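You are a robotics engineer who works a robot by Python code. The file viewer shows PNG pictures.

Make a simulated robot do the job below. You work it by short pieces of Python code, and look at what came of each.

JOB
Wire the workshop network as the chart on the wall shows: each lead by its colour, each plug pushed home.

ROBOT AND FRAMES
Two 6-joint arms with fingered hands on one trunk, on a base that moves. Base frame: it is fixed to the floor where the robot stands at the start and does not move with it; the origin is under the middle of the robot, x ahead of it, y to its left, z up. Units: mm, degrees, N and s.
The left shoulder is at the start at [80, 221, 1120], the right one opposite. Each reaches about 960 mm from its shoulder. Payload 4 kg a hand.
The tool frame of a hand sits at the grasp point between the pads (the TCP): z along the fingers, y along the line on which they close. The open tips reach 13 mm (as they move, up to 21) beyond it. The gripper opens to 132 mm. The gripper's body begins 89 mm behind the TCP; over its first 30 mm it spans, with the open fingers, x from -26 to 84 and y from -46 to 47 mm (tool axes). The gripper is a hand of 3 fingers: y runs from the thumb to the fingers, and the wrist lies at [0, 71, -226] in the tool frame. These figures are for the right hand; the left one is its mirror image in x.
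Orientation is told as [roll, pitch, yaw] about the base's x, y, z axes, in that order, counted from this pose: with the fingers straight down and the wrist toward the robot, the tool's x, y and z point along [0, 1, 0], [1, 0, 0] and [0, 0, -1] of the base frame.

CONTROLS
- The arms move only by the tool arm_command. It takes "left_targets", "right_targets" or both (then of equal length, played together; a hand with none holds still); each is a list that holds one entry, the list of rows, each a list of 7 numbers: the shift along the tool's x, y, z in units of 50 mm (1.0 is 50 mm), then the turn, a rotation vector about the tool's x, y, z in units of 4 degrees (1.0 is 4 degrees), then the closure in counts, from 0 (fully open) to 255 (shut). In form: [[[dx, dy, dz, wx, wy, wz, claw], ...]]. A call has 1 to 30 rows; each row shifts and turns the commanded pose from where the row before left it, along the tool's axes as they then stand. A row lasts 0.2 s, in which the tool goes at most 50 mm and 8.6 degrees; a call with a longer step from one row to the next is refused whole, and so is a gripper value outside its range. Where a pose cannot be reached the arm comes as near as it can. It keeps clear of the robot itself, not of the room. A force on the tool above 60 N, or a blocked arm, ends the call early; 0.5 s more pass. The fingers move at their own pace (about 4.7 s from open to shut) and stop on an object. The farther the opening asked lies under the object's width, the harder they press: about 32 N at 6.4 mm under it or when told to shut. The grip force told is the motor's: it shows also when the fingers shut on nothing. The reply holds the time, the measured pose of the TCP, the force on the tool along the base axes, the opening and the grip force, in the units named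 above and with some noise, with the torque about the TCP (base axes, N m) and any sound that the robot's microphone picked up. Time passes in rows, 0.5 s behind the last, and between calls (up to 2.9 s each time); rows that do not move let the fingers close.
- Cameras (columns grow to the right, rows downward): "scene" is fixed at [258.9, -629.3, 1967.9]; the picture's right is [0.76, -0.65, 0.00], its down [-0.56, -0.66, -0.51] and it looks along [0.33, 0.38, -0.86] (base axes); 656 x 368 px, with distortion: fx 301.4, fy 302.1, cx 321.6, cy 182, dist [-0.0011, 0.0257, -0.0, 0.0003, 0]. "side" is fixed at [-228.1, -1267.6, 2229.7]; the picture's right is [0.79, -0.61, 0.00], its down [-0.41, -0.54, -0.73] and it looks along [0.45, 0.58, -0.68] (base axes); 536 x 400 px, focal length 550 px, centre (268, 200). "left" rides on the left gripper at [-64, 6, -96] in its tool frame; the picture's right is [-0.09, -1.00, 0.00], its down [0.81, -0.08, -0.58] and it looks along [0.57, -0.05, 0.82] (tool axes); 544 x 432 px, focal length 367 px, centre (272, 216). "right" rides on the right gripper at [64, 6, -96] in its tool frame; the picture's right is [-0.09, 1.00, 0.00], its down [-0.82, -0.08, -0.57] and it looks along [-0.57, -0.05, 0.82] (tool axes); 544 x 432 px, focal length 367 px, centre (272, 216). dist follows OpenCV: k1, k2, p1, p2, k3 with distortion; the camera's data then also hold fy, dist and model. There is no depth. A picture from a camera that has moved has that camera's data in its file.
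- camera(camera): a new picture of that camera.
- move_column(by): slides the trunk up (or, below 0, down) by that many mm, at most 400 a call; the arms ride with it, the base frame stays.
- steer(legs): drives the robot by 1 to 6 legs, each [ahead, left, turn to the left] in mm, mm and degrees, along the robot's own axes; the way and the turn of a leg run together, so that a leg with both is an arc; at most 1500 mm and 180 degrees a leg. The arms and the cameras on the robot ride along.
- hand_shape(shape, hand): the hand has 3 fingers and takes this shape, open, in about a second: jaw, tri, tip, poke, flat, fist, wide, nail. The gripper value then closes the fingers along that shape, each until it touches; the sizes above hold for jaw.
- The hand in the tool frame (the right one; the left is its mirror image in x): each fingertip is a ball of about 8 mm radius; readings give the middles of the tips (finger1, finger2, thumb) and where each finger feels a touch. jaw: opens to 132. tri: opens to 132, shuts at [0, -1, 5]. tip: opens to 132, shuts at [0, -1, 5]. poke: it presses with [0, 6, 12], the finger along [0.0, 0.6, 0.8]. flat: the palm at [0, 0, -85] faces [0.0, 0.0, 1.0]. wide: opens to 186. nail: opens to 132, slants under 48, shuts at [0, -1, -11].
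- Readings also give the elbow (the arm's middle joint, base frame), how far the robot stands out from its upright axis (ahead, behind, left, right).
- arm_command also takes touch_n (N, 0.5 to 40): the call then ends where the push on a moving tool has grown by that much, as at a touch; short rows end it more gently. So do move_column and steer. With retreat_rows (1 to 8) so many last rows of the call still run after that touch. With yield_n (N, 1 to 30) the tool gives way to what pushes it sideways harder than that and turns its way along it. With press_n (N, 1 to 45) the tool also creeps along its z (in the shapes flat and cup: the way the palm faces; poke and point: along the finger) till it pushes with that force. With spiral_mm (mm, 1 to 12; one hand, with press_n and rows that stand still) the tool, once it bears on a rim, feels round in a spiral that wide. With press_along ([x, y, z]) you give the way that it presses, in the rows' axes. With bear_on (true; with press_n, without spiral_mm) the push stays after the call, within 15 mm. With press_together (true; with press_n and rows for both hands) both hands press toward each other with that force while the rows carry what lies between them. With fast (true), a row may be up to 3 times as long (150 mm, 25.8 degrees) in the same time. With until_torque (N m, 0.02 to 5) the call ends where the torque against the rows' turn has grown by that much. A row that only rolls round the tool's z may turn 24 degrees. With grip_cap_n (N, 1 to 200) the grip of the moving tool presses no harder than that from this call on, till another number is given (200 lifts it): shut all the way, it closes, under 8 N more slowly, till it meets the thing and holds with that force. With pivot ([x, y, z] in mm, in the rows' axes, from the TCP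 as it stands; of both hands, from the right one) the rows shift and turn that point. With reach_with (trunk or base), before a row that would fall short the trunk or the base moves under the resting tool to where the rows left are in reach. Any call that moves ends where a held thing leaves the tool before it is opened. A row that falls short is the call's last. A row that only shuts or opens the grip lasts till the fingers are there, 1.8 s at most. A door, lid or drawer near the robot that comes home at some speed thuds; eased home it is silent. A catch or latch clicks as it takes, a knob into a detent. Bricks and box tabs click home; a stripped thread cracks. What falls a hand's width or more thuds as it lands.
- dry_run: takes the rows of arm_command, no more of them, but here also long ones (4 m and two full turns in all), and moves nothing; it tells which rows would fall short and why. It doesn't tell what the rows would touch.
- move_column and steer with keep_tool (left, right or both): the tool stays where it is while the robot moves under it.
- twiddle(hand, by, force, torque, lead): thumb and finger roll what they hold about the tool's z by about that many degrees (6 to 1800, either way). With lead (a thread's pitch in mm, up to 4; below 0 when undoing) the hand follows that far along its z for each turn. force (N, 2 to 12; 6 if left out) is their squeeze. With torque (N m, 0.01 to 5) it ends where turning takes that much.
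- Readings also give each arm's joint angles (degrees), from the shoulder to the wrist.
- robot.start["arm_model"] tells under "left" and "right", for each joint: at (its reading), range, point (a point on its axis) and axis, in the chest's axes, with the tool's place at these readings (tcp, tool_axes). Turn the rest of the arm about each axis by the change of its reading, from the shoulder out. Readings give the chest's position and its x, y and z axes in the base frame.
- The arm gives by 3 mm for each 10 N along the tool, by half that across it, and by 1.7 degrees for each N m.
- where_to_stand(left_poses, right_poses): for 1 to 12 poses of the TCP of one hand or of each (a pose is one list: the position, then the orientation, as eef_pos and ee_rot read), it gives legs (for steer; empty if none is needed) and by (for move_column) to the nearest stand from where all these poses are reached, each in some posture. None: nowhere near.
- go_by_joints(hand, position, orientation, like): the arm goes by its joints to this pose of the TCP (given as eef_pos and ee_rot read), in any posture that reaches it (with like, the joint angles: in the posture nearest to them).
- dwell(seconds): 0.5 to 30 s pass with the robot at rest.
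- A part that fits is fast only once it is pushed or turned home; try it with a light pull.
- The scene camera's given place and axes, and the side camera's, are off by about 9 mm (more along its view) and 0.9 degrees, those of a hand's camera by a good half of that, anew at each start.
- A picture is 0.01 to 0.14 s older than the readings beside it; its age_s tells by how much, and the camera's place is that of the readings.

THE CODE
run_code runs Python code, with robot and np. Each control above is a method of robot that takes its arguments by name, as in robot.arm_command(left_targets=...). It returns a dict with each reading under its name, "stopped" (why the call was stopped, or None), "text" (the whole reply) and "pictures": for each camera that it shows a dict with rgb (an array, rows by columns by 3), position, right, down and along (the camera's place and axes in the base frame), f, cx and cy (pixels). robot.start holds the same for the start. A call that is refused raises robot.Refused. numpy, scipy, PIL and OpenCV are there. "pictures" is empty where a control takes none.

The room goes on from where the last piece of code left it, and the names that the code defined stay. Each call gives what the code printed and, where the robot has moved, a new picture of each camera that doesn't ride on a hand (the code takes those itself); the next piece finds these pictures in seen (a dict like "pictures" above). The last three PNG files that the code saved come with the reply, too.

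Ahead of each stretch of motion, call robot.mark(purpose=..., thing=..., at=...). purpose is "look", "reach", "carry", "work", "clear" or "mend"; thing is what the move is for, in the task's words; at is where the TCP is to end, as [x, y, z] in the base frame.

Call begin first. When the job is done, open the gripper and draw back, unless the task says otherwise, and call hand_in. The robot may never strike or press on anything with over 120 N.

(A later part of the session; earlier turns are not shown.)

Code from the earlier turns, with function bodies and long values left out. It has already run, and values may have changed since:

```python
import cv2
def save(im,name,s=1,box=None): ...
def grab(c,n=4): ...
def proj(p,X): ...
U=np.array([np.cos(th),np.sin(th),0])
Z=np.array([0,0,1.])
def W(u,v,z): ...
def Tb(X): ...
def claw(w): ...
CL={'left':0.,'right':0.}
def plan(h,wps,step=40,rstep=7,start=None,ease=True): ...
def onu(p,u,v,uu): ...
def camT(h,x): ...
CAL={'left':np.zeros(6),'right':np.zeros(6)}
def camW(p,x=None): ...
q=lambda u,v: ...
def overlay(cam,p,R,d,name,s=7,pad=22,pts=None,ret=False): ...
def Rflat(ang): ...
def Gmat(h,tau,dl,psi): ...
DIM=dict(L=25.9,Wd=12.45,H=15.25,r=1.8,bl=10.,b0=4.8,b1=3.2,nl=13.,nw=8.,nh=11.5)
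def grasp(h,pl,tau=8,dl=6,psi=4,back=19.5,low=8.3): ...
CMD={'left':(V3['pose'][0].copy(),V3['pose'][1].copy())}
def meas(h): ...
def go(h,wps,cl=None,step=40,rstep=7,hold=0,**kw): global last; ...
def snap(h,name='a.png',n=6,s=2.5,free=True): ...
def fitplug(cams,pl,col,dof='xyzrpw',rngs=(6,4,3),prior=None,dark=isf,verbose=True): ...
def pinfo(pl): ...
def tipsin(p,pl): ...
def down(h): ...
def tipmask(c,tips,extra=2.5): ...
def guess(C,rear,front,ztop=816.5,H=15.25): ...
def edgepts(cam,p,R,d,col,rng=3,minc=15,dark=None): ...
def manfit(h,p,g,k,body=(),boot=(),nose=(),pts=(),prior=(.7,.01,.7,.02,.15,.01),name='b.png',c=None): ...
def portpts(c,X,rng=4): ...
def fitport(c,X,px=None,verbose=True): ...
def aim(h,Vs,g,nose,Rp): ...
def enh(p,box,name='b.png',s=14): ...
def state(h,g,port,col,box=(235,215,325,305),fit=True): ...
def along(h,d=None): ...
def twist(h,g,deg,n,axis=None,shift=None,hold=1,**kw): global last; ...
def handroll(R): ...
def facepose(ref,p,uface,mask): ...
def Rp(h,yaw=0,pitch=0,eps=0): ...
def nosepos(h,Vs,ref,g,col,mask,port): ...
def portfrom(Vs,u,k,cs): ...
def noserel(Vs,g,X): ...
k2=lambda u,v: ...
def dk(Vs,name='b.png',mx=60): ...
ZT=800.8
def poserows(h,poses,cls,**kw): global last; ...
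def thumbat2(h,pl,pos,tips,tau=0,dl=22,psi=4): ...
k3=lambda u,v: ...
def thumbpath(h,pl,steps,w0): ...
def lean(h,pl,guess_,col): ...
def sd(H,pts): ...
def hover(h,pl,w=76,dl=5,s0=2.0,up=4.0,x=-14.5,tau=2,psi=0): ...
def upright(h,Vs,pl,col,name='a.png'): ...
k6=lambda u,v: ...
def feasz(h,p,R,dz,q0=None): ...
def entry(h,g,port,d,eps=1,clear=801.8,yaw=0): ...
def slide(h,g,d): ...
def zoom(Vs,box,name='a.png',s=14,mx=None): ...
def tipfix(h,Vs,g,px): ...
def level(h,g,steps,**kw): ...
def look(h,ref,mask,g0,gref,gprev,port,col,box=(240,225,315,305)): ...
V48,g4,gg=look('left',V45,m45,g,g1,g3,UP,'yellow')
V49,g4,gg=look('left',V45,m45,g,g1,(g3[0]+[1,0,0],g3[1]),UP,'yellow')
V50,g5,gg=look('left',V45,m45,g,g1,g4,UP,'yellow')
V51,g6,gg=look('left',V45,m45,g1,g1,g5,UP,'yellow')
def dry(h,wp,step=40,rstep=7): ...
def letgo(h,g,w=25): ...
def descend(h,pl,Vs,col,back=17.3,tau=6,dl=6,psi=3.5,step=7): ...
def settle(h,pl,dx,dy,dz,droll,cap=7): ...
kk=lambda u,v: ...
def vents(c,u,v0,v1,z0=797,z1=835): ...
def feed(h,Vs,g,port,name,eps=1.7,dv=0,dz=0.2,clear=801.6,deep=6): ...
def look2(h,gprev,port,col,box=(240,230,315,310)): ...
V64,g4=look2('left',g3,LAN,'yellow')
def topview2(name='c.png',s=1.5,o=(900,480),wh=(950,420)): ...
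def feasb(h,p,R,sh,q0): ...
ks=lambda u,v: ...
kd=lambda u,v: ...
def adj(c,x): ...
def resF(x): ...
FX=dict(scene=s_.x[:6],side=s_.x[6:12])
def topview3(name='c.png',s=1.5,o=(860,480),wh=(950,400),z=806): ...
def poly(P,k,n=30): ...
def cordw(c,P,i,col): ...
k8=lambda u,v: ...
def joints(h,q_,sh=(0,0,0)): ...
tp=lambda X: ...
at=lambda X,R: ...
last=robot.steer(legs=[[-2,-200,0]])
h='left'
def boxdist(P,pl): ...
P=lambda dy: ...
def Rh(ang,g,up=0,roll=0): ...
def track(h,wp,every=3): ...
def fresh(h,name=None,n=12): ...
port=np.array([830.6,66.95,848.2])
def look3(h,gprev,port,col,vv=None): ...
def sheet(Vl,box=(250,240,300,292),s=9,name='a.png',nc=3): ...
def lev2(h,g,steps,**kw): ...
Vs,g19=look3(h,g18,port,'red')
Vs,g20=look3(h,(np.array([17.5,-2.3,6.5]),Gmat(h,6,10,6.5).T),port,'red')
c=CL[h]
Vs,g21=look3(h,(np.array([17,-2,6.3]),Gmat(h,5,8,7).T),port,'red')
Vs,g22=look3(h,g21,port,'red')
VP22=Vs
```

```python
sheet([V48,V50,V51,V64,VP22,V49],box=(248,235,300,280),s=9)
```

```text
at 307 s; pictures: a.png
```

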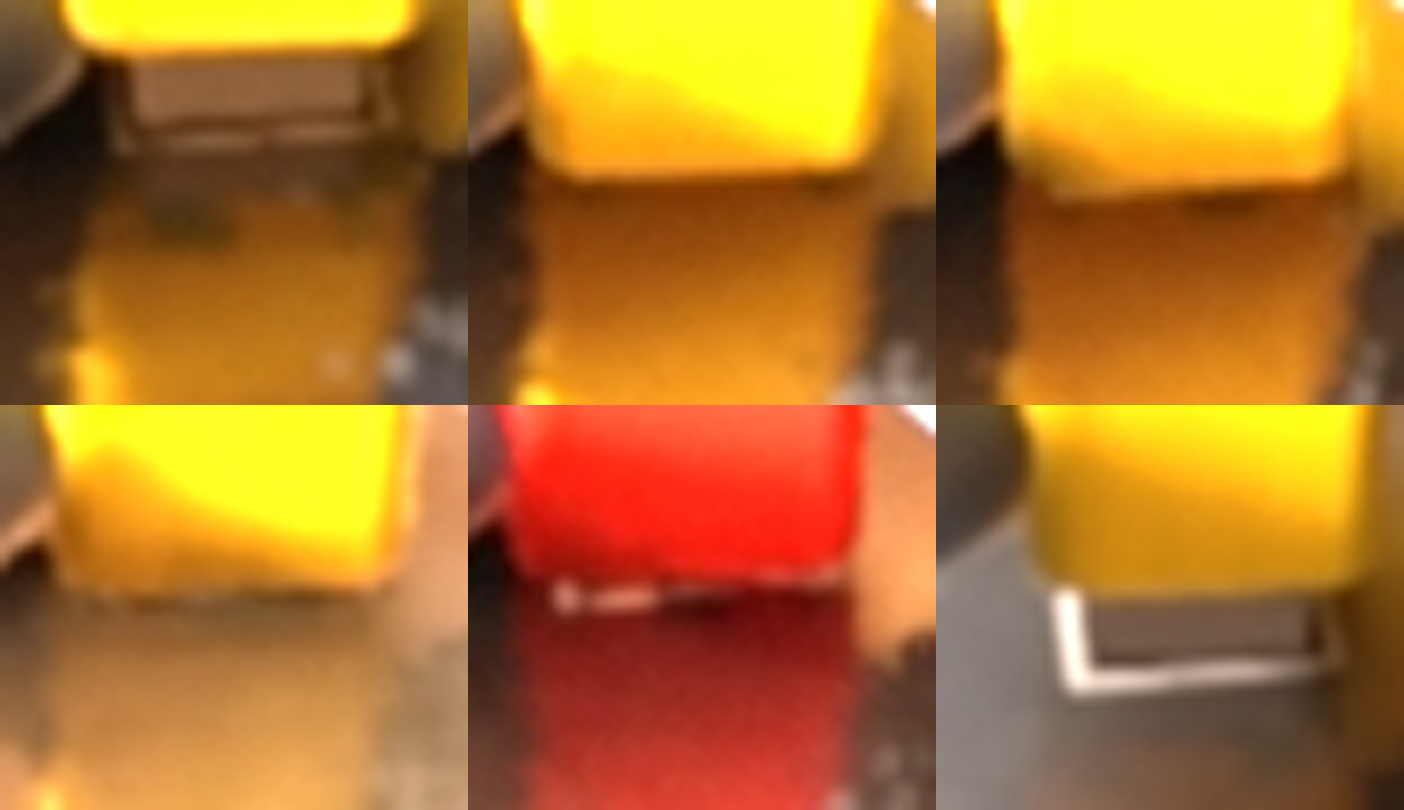

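```python
lev2(h,g22,[(0,.4,.5,-.8,0),(1.5,.6,.7,-1.4,0),(3,.7,.7,-1.5,0),(4.5,.7,.7,-1.5,0)])
Vs,g23=look3(h,g22,port,'red');VP23=Vs
sheet([V50,V51,VP22,VP23],box=(248,235,300,280),s=9,nc=2,name='b.png')
```

```text
t 308.4 stop None | uvz [810.69  72.15 851.6 ] ang 5.3 tilt 5.1 roll 80.4 F [-12.94   0.12   0.5 ] w 10.2 g 15.3
   meas-cmd [-4.61  0.35  0.2 ]
[[-11.8, 11.1, 4.1], [11.6, 10.7, 4.7], [0.0, -13.0, 3.3]] [[-10.5, 5.9, 6.0], [11.3, 6.3, 6.0], [1.6, -7.2, 3.2]] [-0.05 -0.03 -0.1 ]
[]
pose-cmd [-4.59  0.91 -0.1 ] spread [0. 0. 0.]
fit xyzrpw [-0.5  -0.31 -0.29  0.84  0.83  0.04] res 0.39 [63]
in hand: front [16.7  -1.5   6.59] psi,tau,delta [4.53 4.18 4.86] 
tips in plug frame [[-29.4, 10.5, 0.7], [-6.1, 11.9, -0.5], [-16.0, -12.5, -3.0]]
crop 228 118 7
plug front [828.11  68.64 850.06] ang 1.7 pitch 0.3 roll 86.4
nose-port [10.5   2.08  1.93]
[818.2 831.5 833.8] handroll 81.8 knuckle 801.8
at 308 s; pictures: scene, side, a.png, c.png, b.png
```

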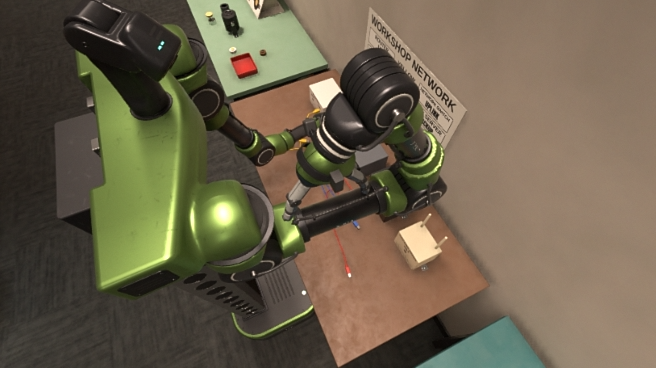

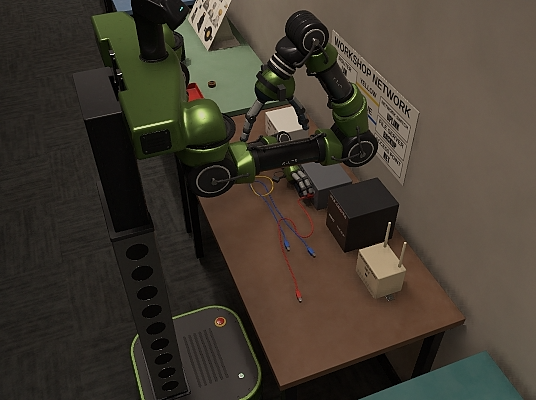

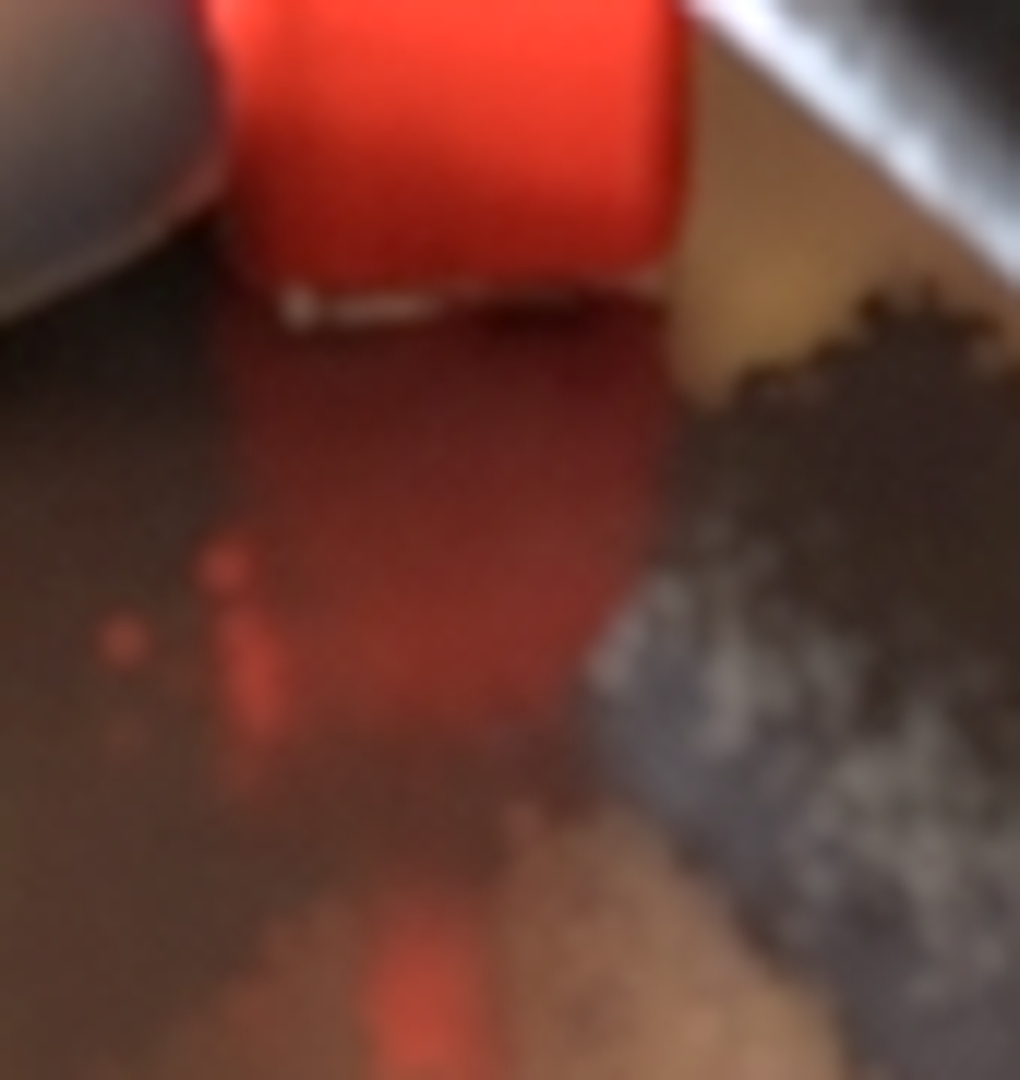

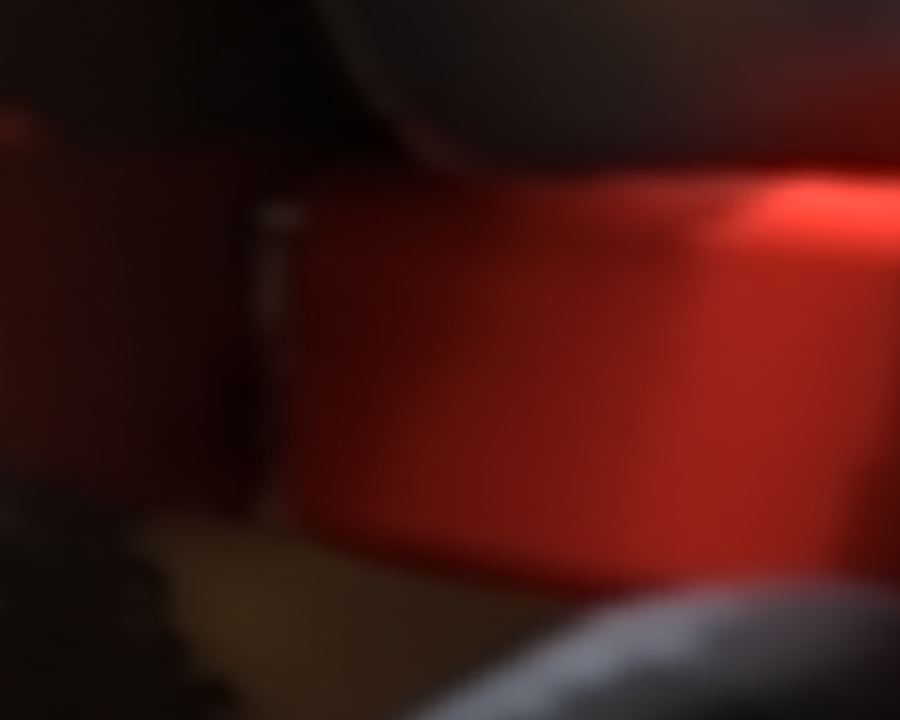

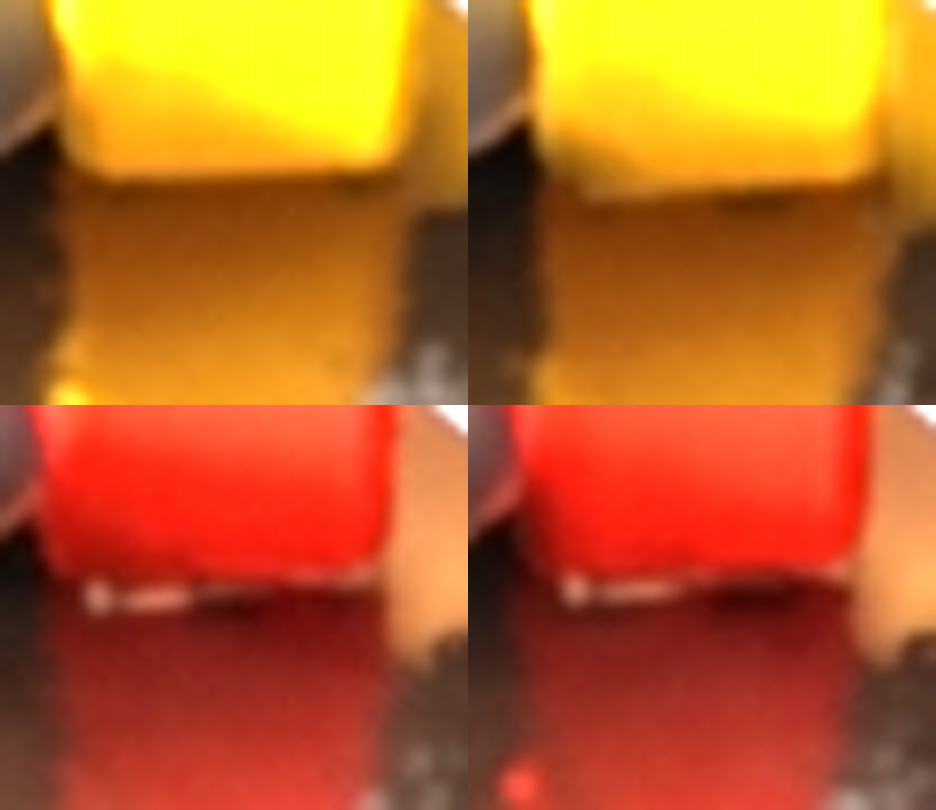

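```python
robot.mark(purpose='work',thing='light pull on the red plug in POE',at=[float(x) for x in CMD[h][0]-9*U])
lev2(h,g23,[(-5,0,0,0,0),(-8,0,0,0,0),(-9.5,0,0,0,0)],grip_cap_n=10)
Vs=fresh(h);sheet([VP23,Vs],box=(240,225,310,290),s=9,nc=2)
```

```text
t 309.4 stop None | uvz [808.39  72.52 853.  ] ang 6.1 tilt 5.1 roll 80.4 F [5.12 0.65 0.  ] w 9.4 g 10.3
   meas-cmd [2.96 0.52 0.82]
[[-12.3, 10.1, 4.0], [11.6, 10.7, 4.7], [-0.2, -14.1, 3.5]] [[-10.7, 5.0, 6.3], [11.4, 4.9, 5.6], [0.9, -7.5, 3.1]] [-0.01  0.01  0.02]
[]
pose-cmd [ 3.34  0.88 -0.26] spread [0. 0. 0.]
at 309 s; pictures: scene, side, a.png
```

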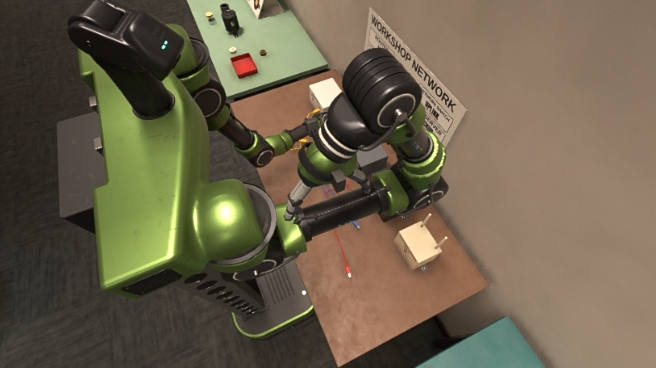

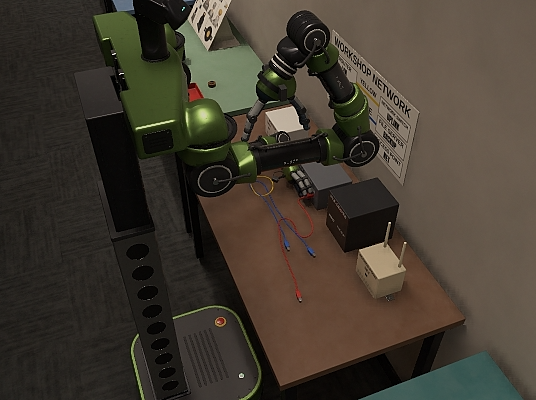

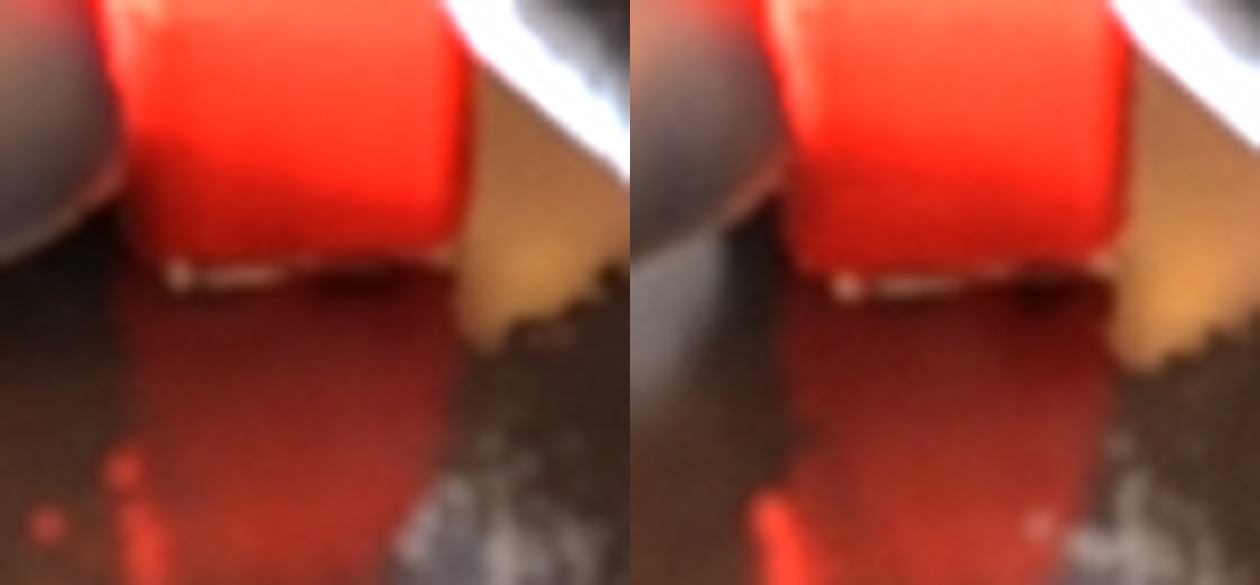

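```python
cs=adj(grab('scene',8),FX['scene']);cd=adj(grab('side',8),FX['side'])
def cyl(c,a,r,l0,l1,n=24):
    a=a/np.linalg.norm(a);e1=np.cross(a,[.3,.5,.8]);e1/=np.linalg.norm(e1);e2=np.cross(a,e1);t=np.linspace(0,2*np.pi,n)
    return [c+l*a+r*(np.outer(np.cos(t),e1)+np.outer(np.sin(t),e2)) for l in (l0,l1)]
def drawc(cam,rings,box,s,name,gain=1.3,pts=()):
    im=cv2.resize((cam['rgb'][box[1]:box[3],box[0]:box[2]]/255.)**.6*255*gain,None,fx=s,fy=s,interpolation=cv2.INTER_CUBIC).clip(0,255).astype(np.uint8);im=np.ascontiguousarray(im)
    for r_ in rings: cv2.polylines(im,[((proj(cam,r_)-box[:2])*s).astype(np.int32)],False,(0,255,255),1)
    for p_ in pts: cv2.circle(im,tuple(int(x) for x in (proj(cam,p_)[0]-box[:2])*s),4,(255,0,255),-1)
    save(im,name)
JP,JA=[np.array(x) for x in joints('right',last['right_joint angles'])];print(last['right_joint angles'],Tb(JP).round(0),Tb(JA).round(2))
drawc(cs,cyl(JP[4],JA[4],45,-40,40)+cyl(JP[5],JA[5],38,0,0),(290,35,460,215),6,'a.png',1,JP[3:])
JP,JA=[np.array(x) for x in joints('left',last['left_joint angles'])];print(last['left_joint angles'],Tb(JP).round(0),Tb(JA).round(2))
drawc(cd,cyl(JP[4],JA[4],45,-40,40)+cyl(JP[5],JA[5],38,0,0),(220,0,390,220),5,'b.png',1.1,JP[3:])
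```

```text
[2.9, 80.6, 0.0, 130.1, 2.0, 109.4, -1.5] [[ 361. -299. 1516.]
 [ 361. -299. 1412.]
 [ 737. -316. 1388.]
 [ 714. -315. 1502.]
 [ 595. -310. 1702.]
 [ 550. -310. 1648.]] [[-0.    0.   -1.  ]
 [-0.05 -1.   -0.  ]
 [-0.05 -1.   -0.  ]
 [-0.51  0.02  0.86]
 [-0.02 -1.    0.02]
 [-0.64 -0.   -0.77]]
[18.2, 11.1, 0.0, 69.1, 41.8, -87.1, -109.3] [[ 359.  143. 1516.]
 [ 359.  143. 1413.]
 [ 462.  178. 1052.]
 [ 559.  210.  996.]
 [ 776.  283.  956.]
 [ 786.  237.  904.]] [[ 0.   -0.    1.  ]
 [ 0.32 -0.95 -0.  ]
 [ 0.32 -0.95 -0.  ]
 [-0.93 -0.31  0.17]
 [ 0.34 -0.67  0.66]
 [-0.14  0.66  0.74]]
at 309 s; pictures: a.png, b.png
```

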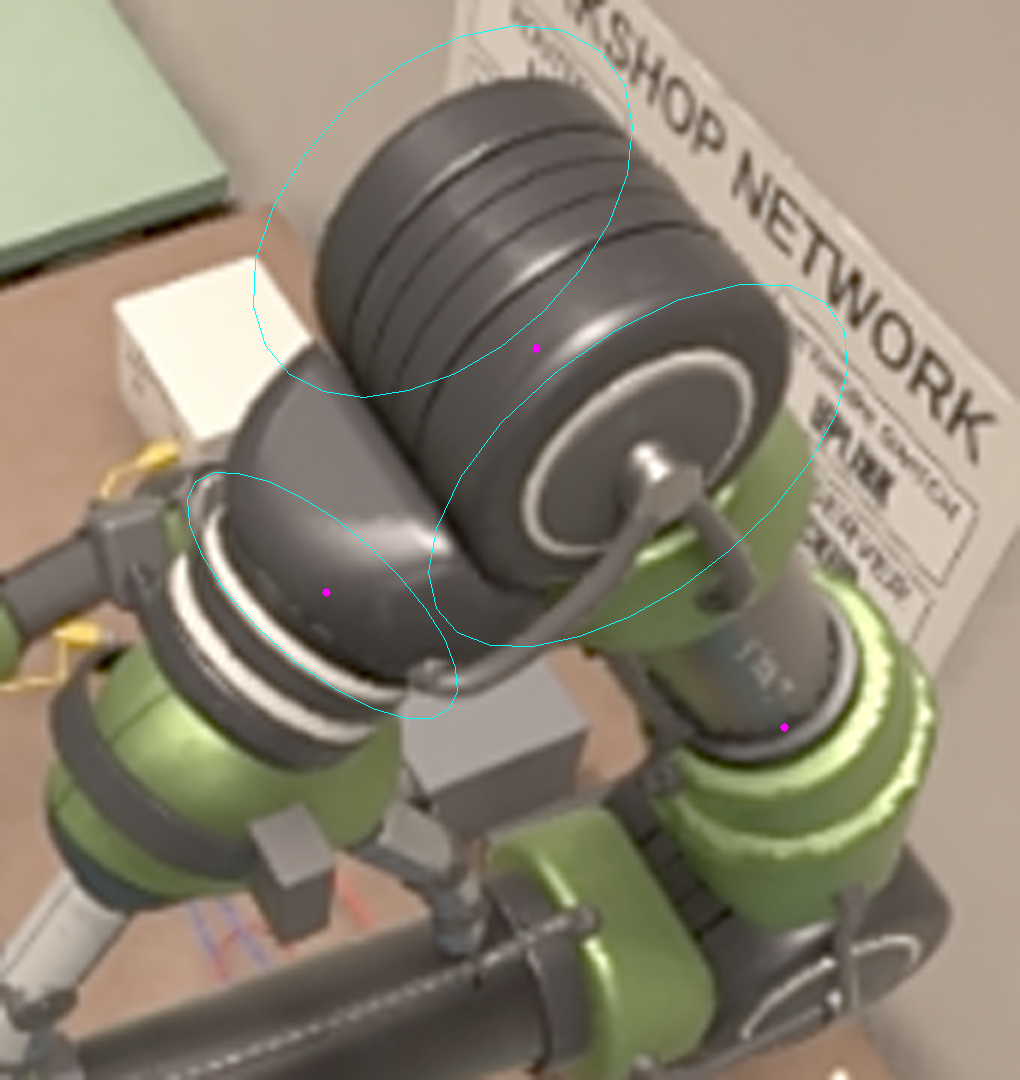

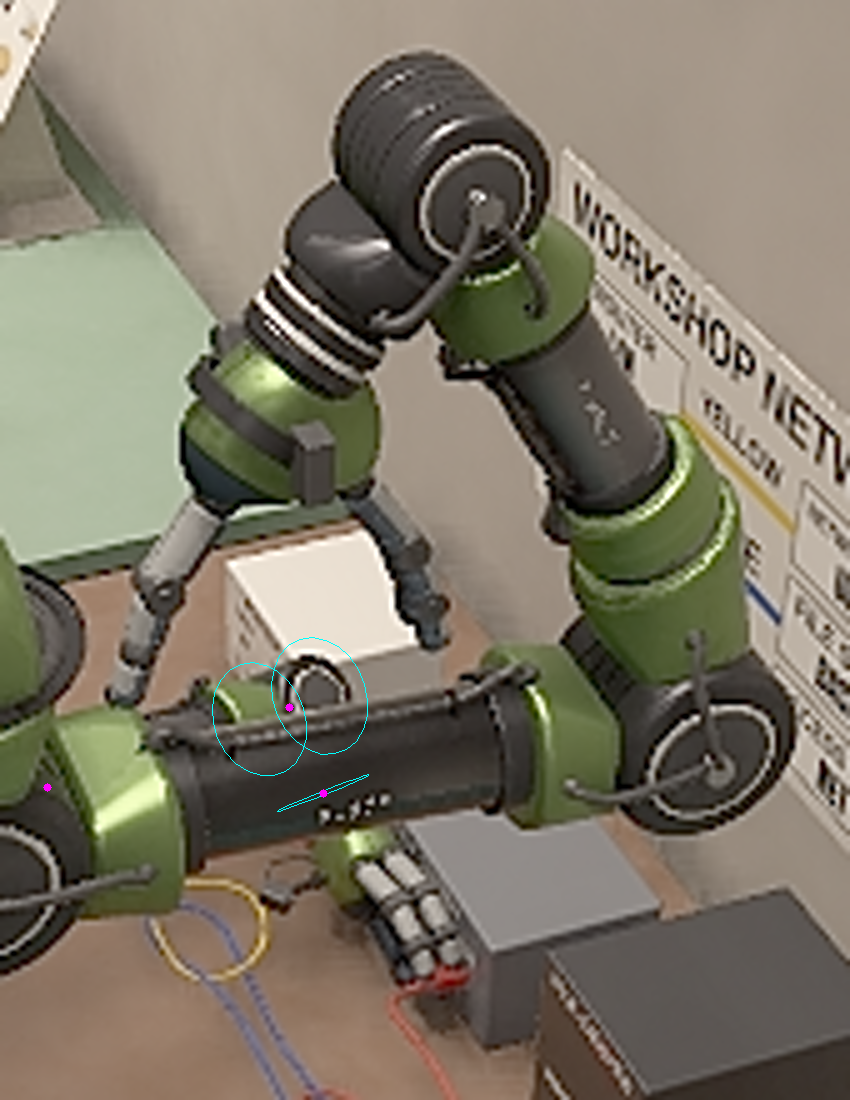

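```python
robot.mark(purpose='clear',thing='red plug in switch POE',at=[float(x) for x in CMD[h][0]+W(-17,30,18)])
letgo(h,g23,w=24)
Vs=fresh(h,'a.png');topview3()
```

```text
t 311.5 stop None | uvz [790.28 100.29 873.4 ] ang 2.7 tilt 7.3 roll 50.1 F [ 0.55 -0.47 -0.1 ] w 25.3 g 0.0
   meas-cmd [ 1.78 -0.57  1.71]
None
pose-cmd [ 2.09 -0.21  1.21] spread [0. 0. 0.]
at 312 s; pictures: scene, side, a.png, c.png
```

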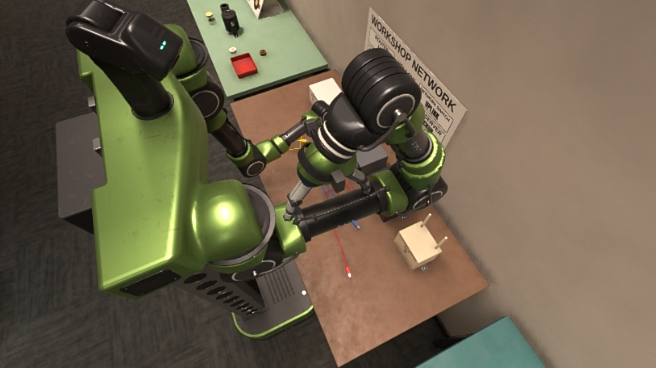

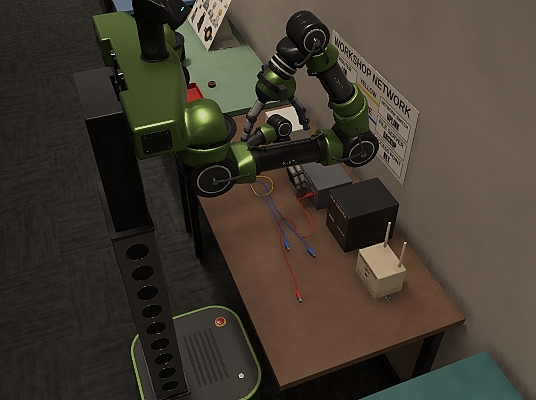

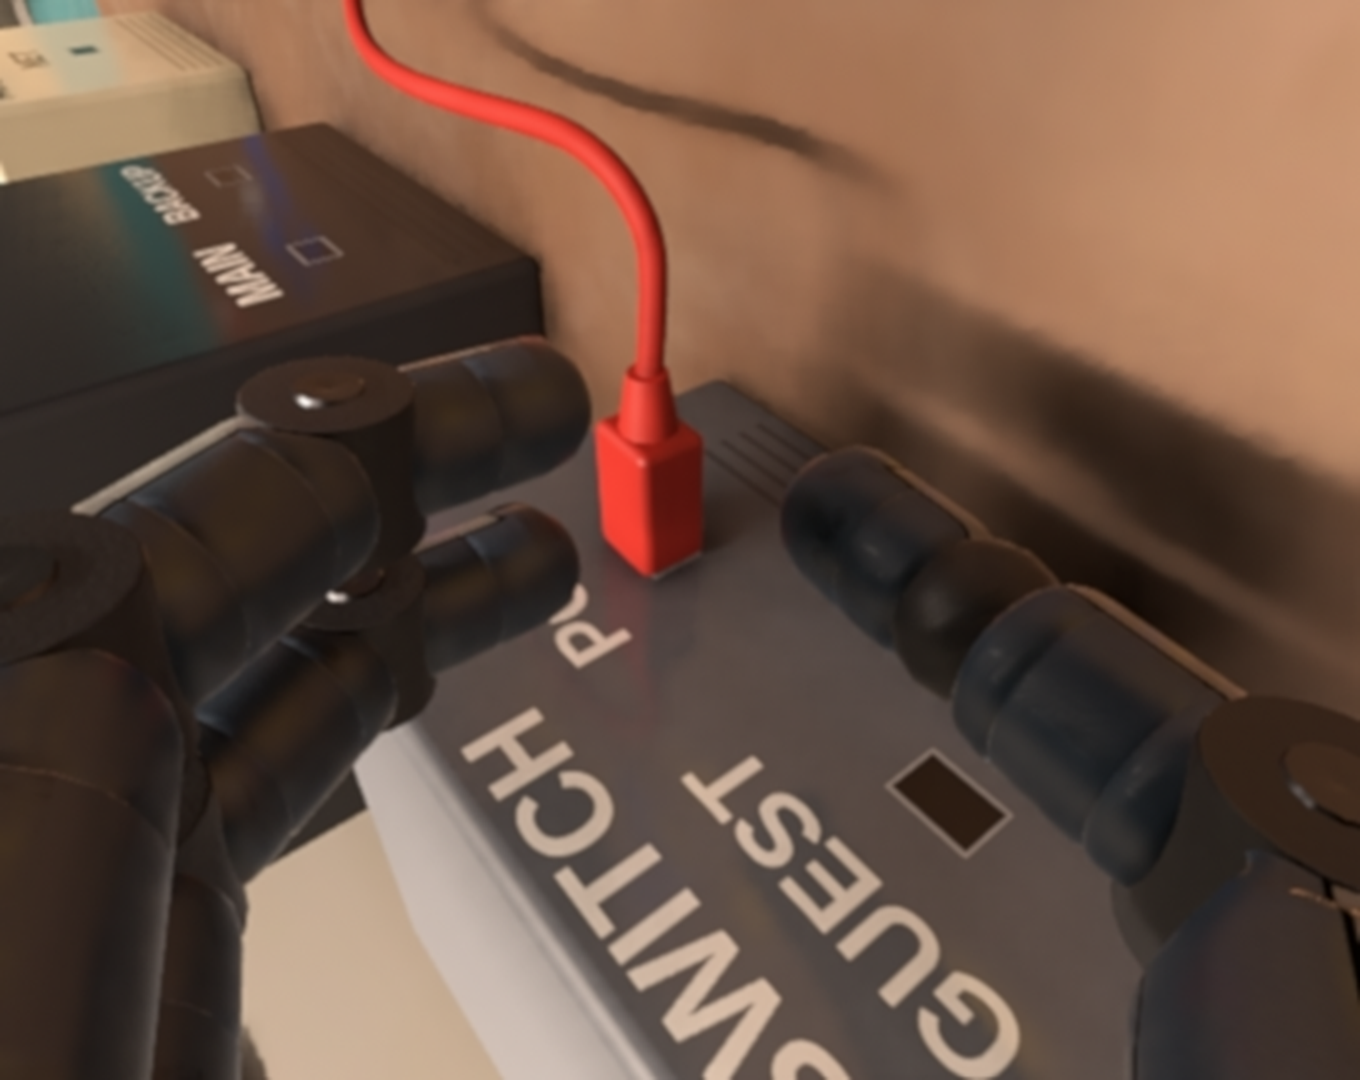

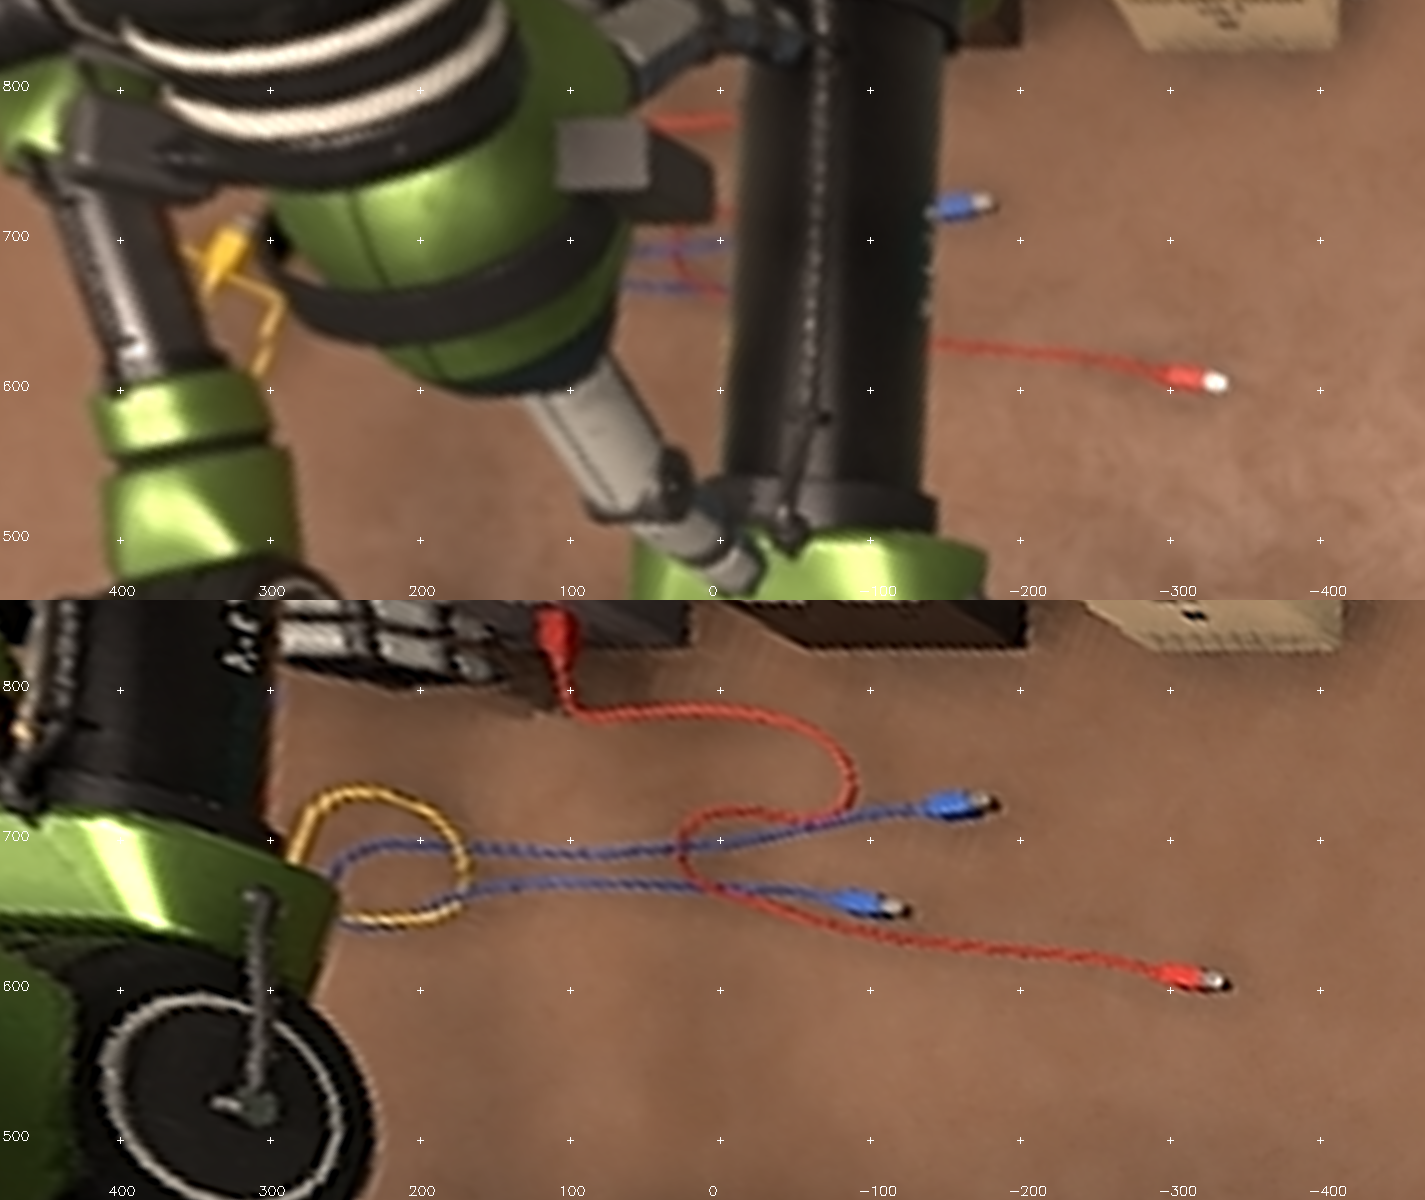

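```python
VPOE=Vs;C=camW(Vs)
try: fitport(C,[830.6,130,849.65],px=(950,803))
except Exception as e: print(e)
print(onu(C,*q(229,178),830.6),onu(C,*q(315,250),830.6))
plP1=(W(727,-168,ZT+7.6),Rflat(-82))
gp,gR,tt=grasp(h,plP1,5,4,4,17,9)
robot.mark(purpose='reach',thing='blue plug',at=[float(x) for x in gp])
gq=(np.array([17.8,-2.1,7.9]),Gmat(h,5.5,0,6).T)
wp=[(W(765,108,903),Rh(2,gq,3,-35)),(W(742,40,905),Rh(-25,gq,5,-15)),(W(730,-80,875),Rh(-62,gq,2,-2)),(gp+26*Z,gR)]
if dry(h,wp):
    go(h,wp,step=38,rstep=7,cl=claw(22))
    Vs=snap(h,'a.png')
```

```text
port [830.6  134.01 849.84] size [np.float64(12.7), np.float64(8.59)]
[ 830.6  -159.8   848.88] [830.6  -90.66 848.48]
16 every row is in reach
t 315.8 stop None | uvz [ 726.6  -153.63  843.2 ] ang -85.8 tilt 5.0 roll -4.2 F [-0.14  0.48 -0.9 ] w 21.5 g 0.0
   meas-cmd [ 3.05 -2.2   0.05] [ 0.04 -0.19  0.34]
at 316 s; pictures: scene, side, a.png
```

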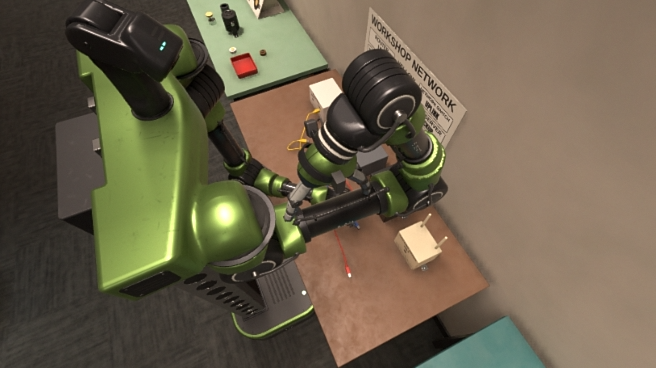

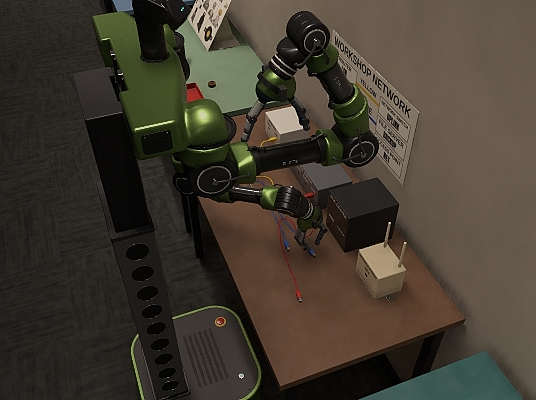

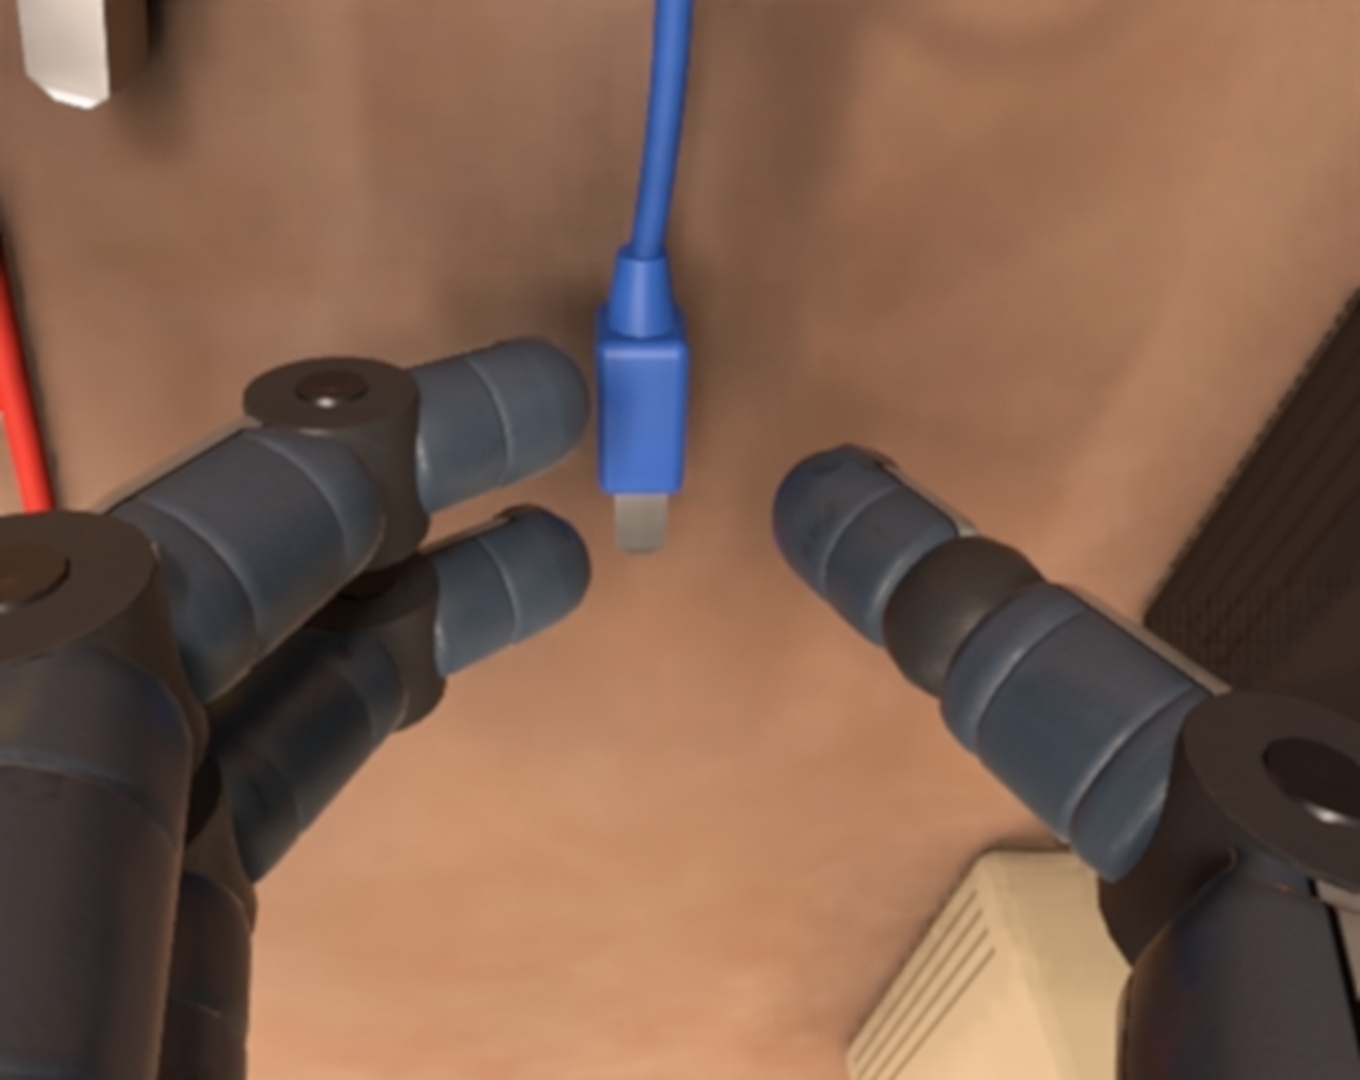

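```python
CMD[h]=((CMD[h][0]*.25+meas(h)[0]*.75),CMD[h][1]);Vs=snap(h,None)
C=camW(Vs);pa,pb=upright(h,Vs,guess(C,(643,343),(641,492)),'blue','a.png')
px,E=fitplug([C],pb,'blue','xyzrw',dark=tipmask(camT(h,CAL[h]),Vs['tips']));pinfo(px)
def down(h,pb,Vs,col,tau=5.5,dl=5,psi=4.5,back=17.0,off=-.7):
    gp,gR,tt=grasp(h,pb,tau,dl,psi,back,9);gp=gp+pb[1][:,1]*off+CMD[h][0]-Vs['pose'][0]
    rows,PP,RR=plan(h,[(gp+12*Z,gR),(gp+2.5*Z,gR)],7,5,start=CMD[h])
    L=list(zip(PP[1:],RR[1:]))+[(gp+z*Z,gR) for z in (1.2,.2,-.6,-1.4,-2.2,-3,-3.8)]
    poserows(h,L,CL[h],touch_n=2.5);print(last.get(h+'_touch'))
    Va=snap(h,'a.png',free=False);pa2,E=fitplug([camW(Va)],pb,col,'xyzw',dark=tipmask(camT(h,CAL[h]),Va['tips']));pinfo(pa2);print(tipsin(Va,pa2))
    pa3,E=fitplug([camW(Va)],pb,col,'xyw',dark=tipmask(camT(h,CAL[h]),Va['tips']));pinfo(pa3);print(tipsin(Va,pa3))
    overlay(camW(Va),*pa2,DIM,'b.png',pts=E[0],pad=50,s=5);return Va,pa2,pa3
Va,pa2,pa3=down(h,pb,Vs,'blue')
```

```text
guess len 24.9 ang -82.7
fit xyzw [ 1.07 -0.04  0.5  -0.32] res 0.20 [144]
plug front [ 725.46 -168.25  808.37] ang -82.3 pitch 0.0 roll 0.0
[[-29.1, 14.3, -27.4], [-4.2, 16.1, -29.1], [-14.8, -23.9, -31.6]]
fit xyw [-0.02  0.   -0.01] res 0.20 [144]
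plug front [ 725.46 -168.23  808.4 ] ang -82.3 pitch 0.0 roll 0.0
[[-29.1, 14.3, -27.4], [-4.2, 16.1, -29.0], [-14.8, -23.9, -31.6]]
crop 216 74 7
fit xyzrw [ 0.06  0.05  0.07 -0.72  0.14] res 0.19 [144]
plug front [ 725.39 -168.29  808.33] ang -82.5 pitch 0.0 roll 0.7
t 318.5 stop stopped in row 10 (left hand): the force on the tool changed by as much as was asked; the commanded pose now lies on the row's line, as far along as the tool got | uvz [ 722.93 -148.86  817.5 ] ang -86.4 tilt 5.3 roll -5.1 F [-0.4  -0.43 -0.2 ] w 21.3 g 0.1
   meas-cmd [0.11 1.58 4.69]
None
fit xyzw [-0.44 -0.38 -0.44  0.32] res 0.20 [171]
plug front [ 725.71 -167.75  808.84] ang -82.7 pitch 0.0 roll 0.0
[[-33.   17.7  -1.8]
 [ -8.1  19.7  -3.6]
 [-18.4 -20.3  -6.7]]
fit xyw [-0.05 -0.42  0.36] res 0.21 [169]
plug front [ 725.79 -168.13  808.4 ] ang -82.7 pitch 0.0 roll 0.0
[[-33.4  17.8  -2.2]
 [ -8.5  19.8  -4. ]
 [-18.8 -20.3  -7.1]]
crop 198 92 5
at 318 s; pictures: scene, side, a.png, b.png
```

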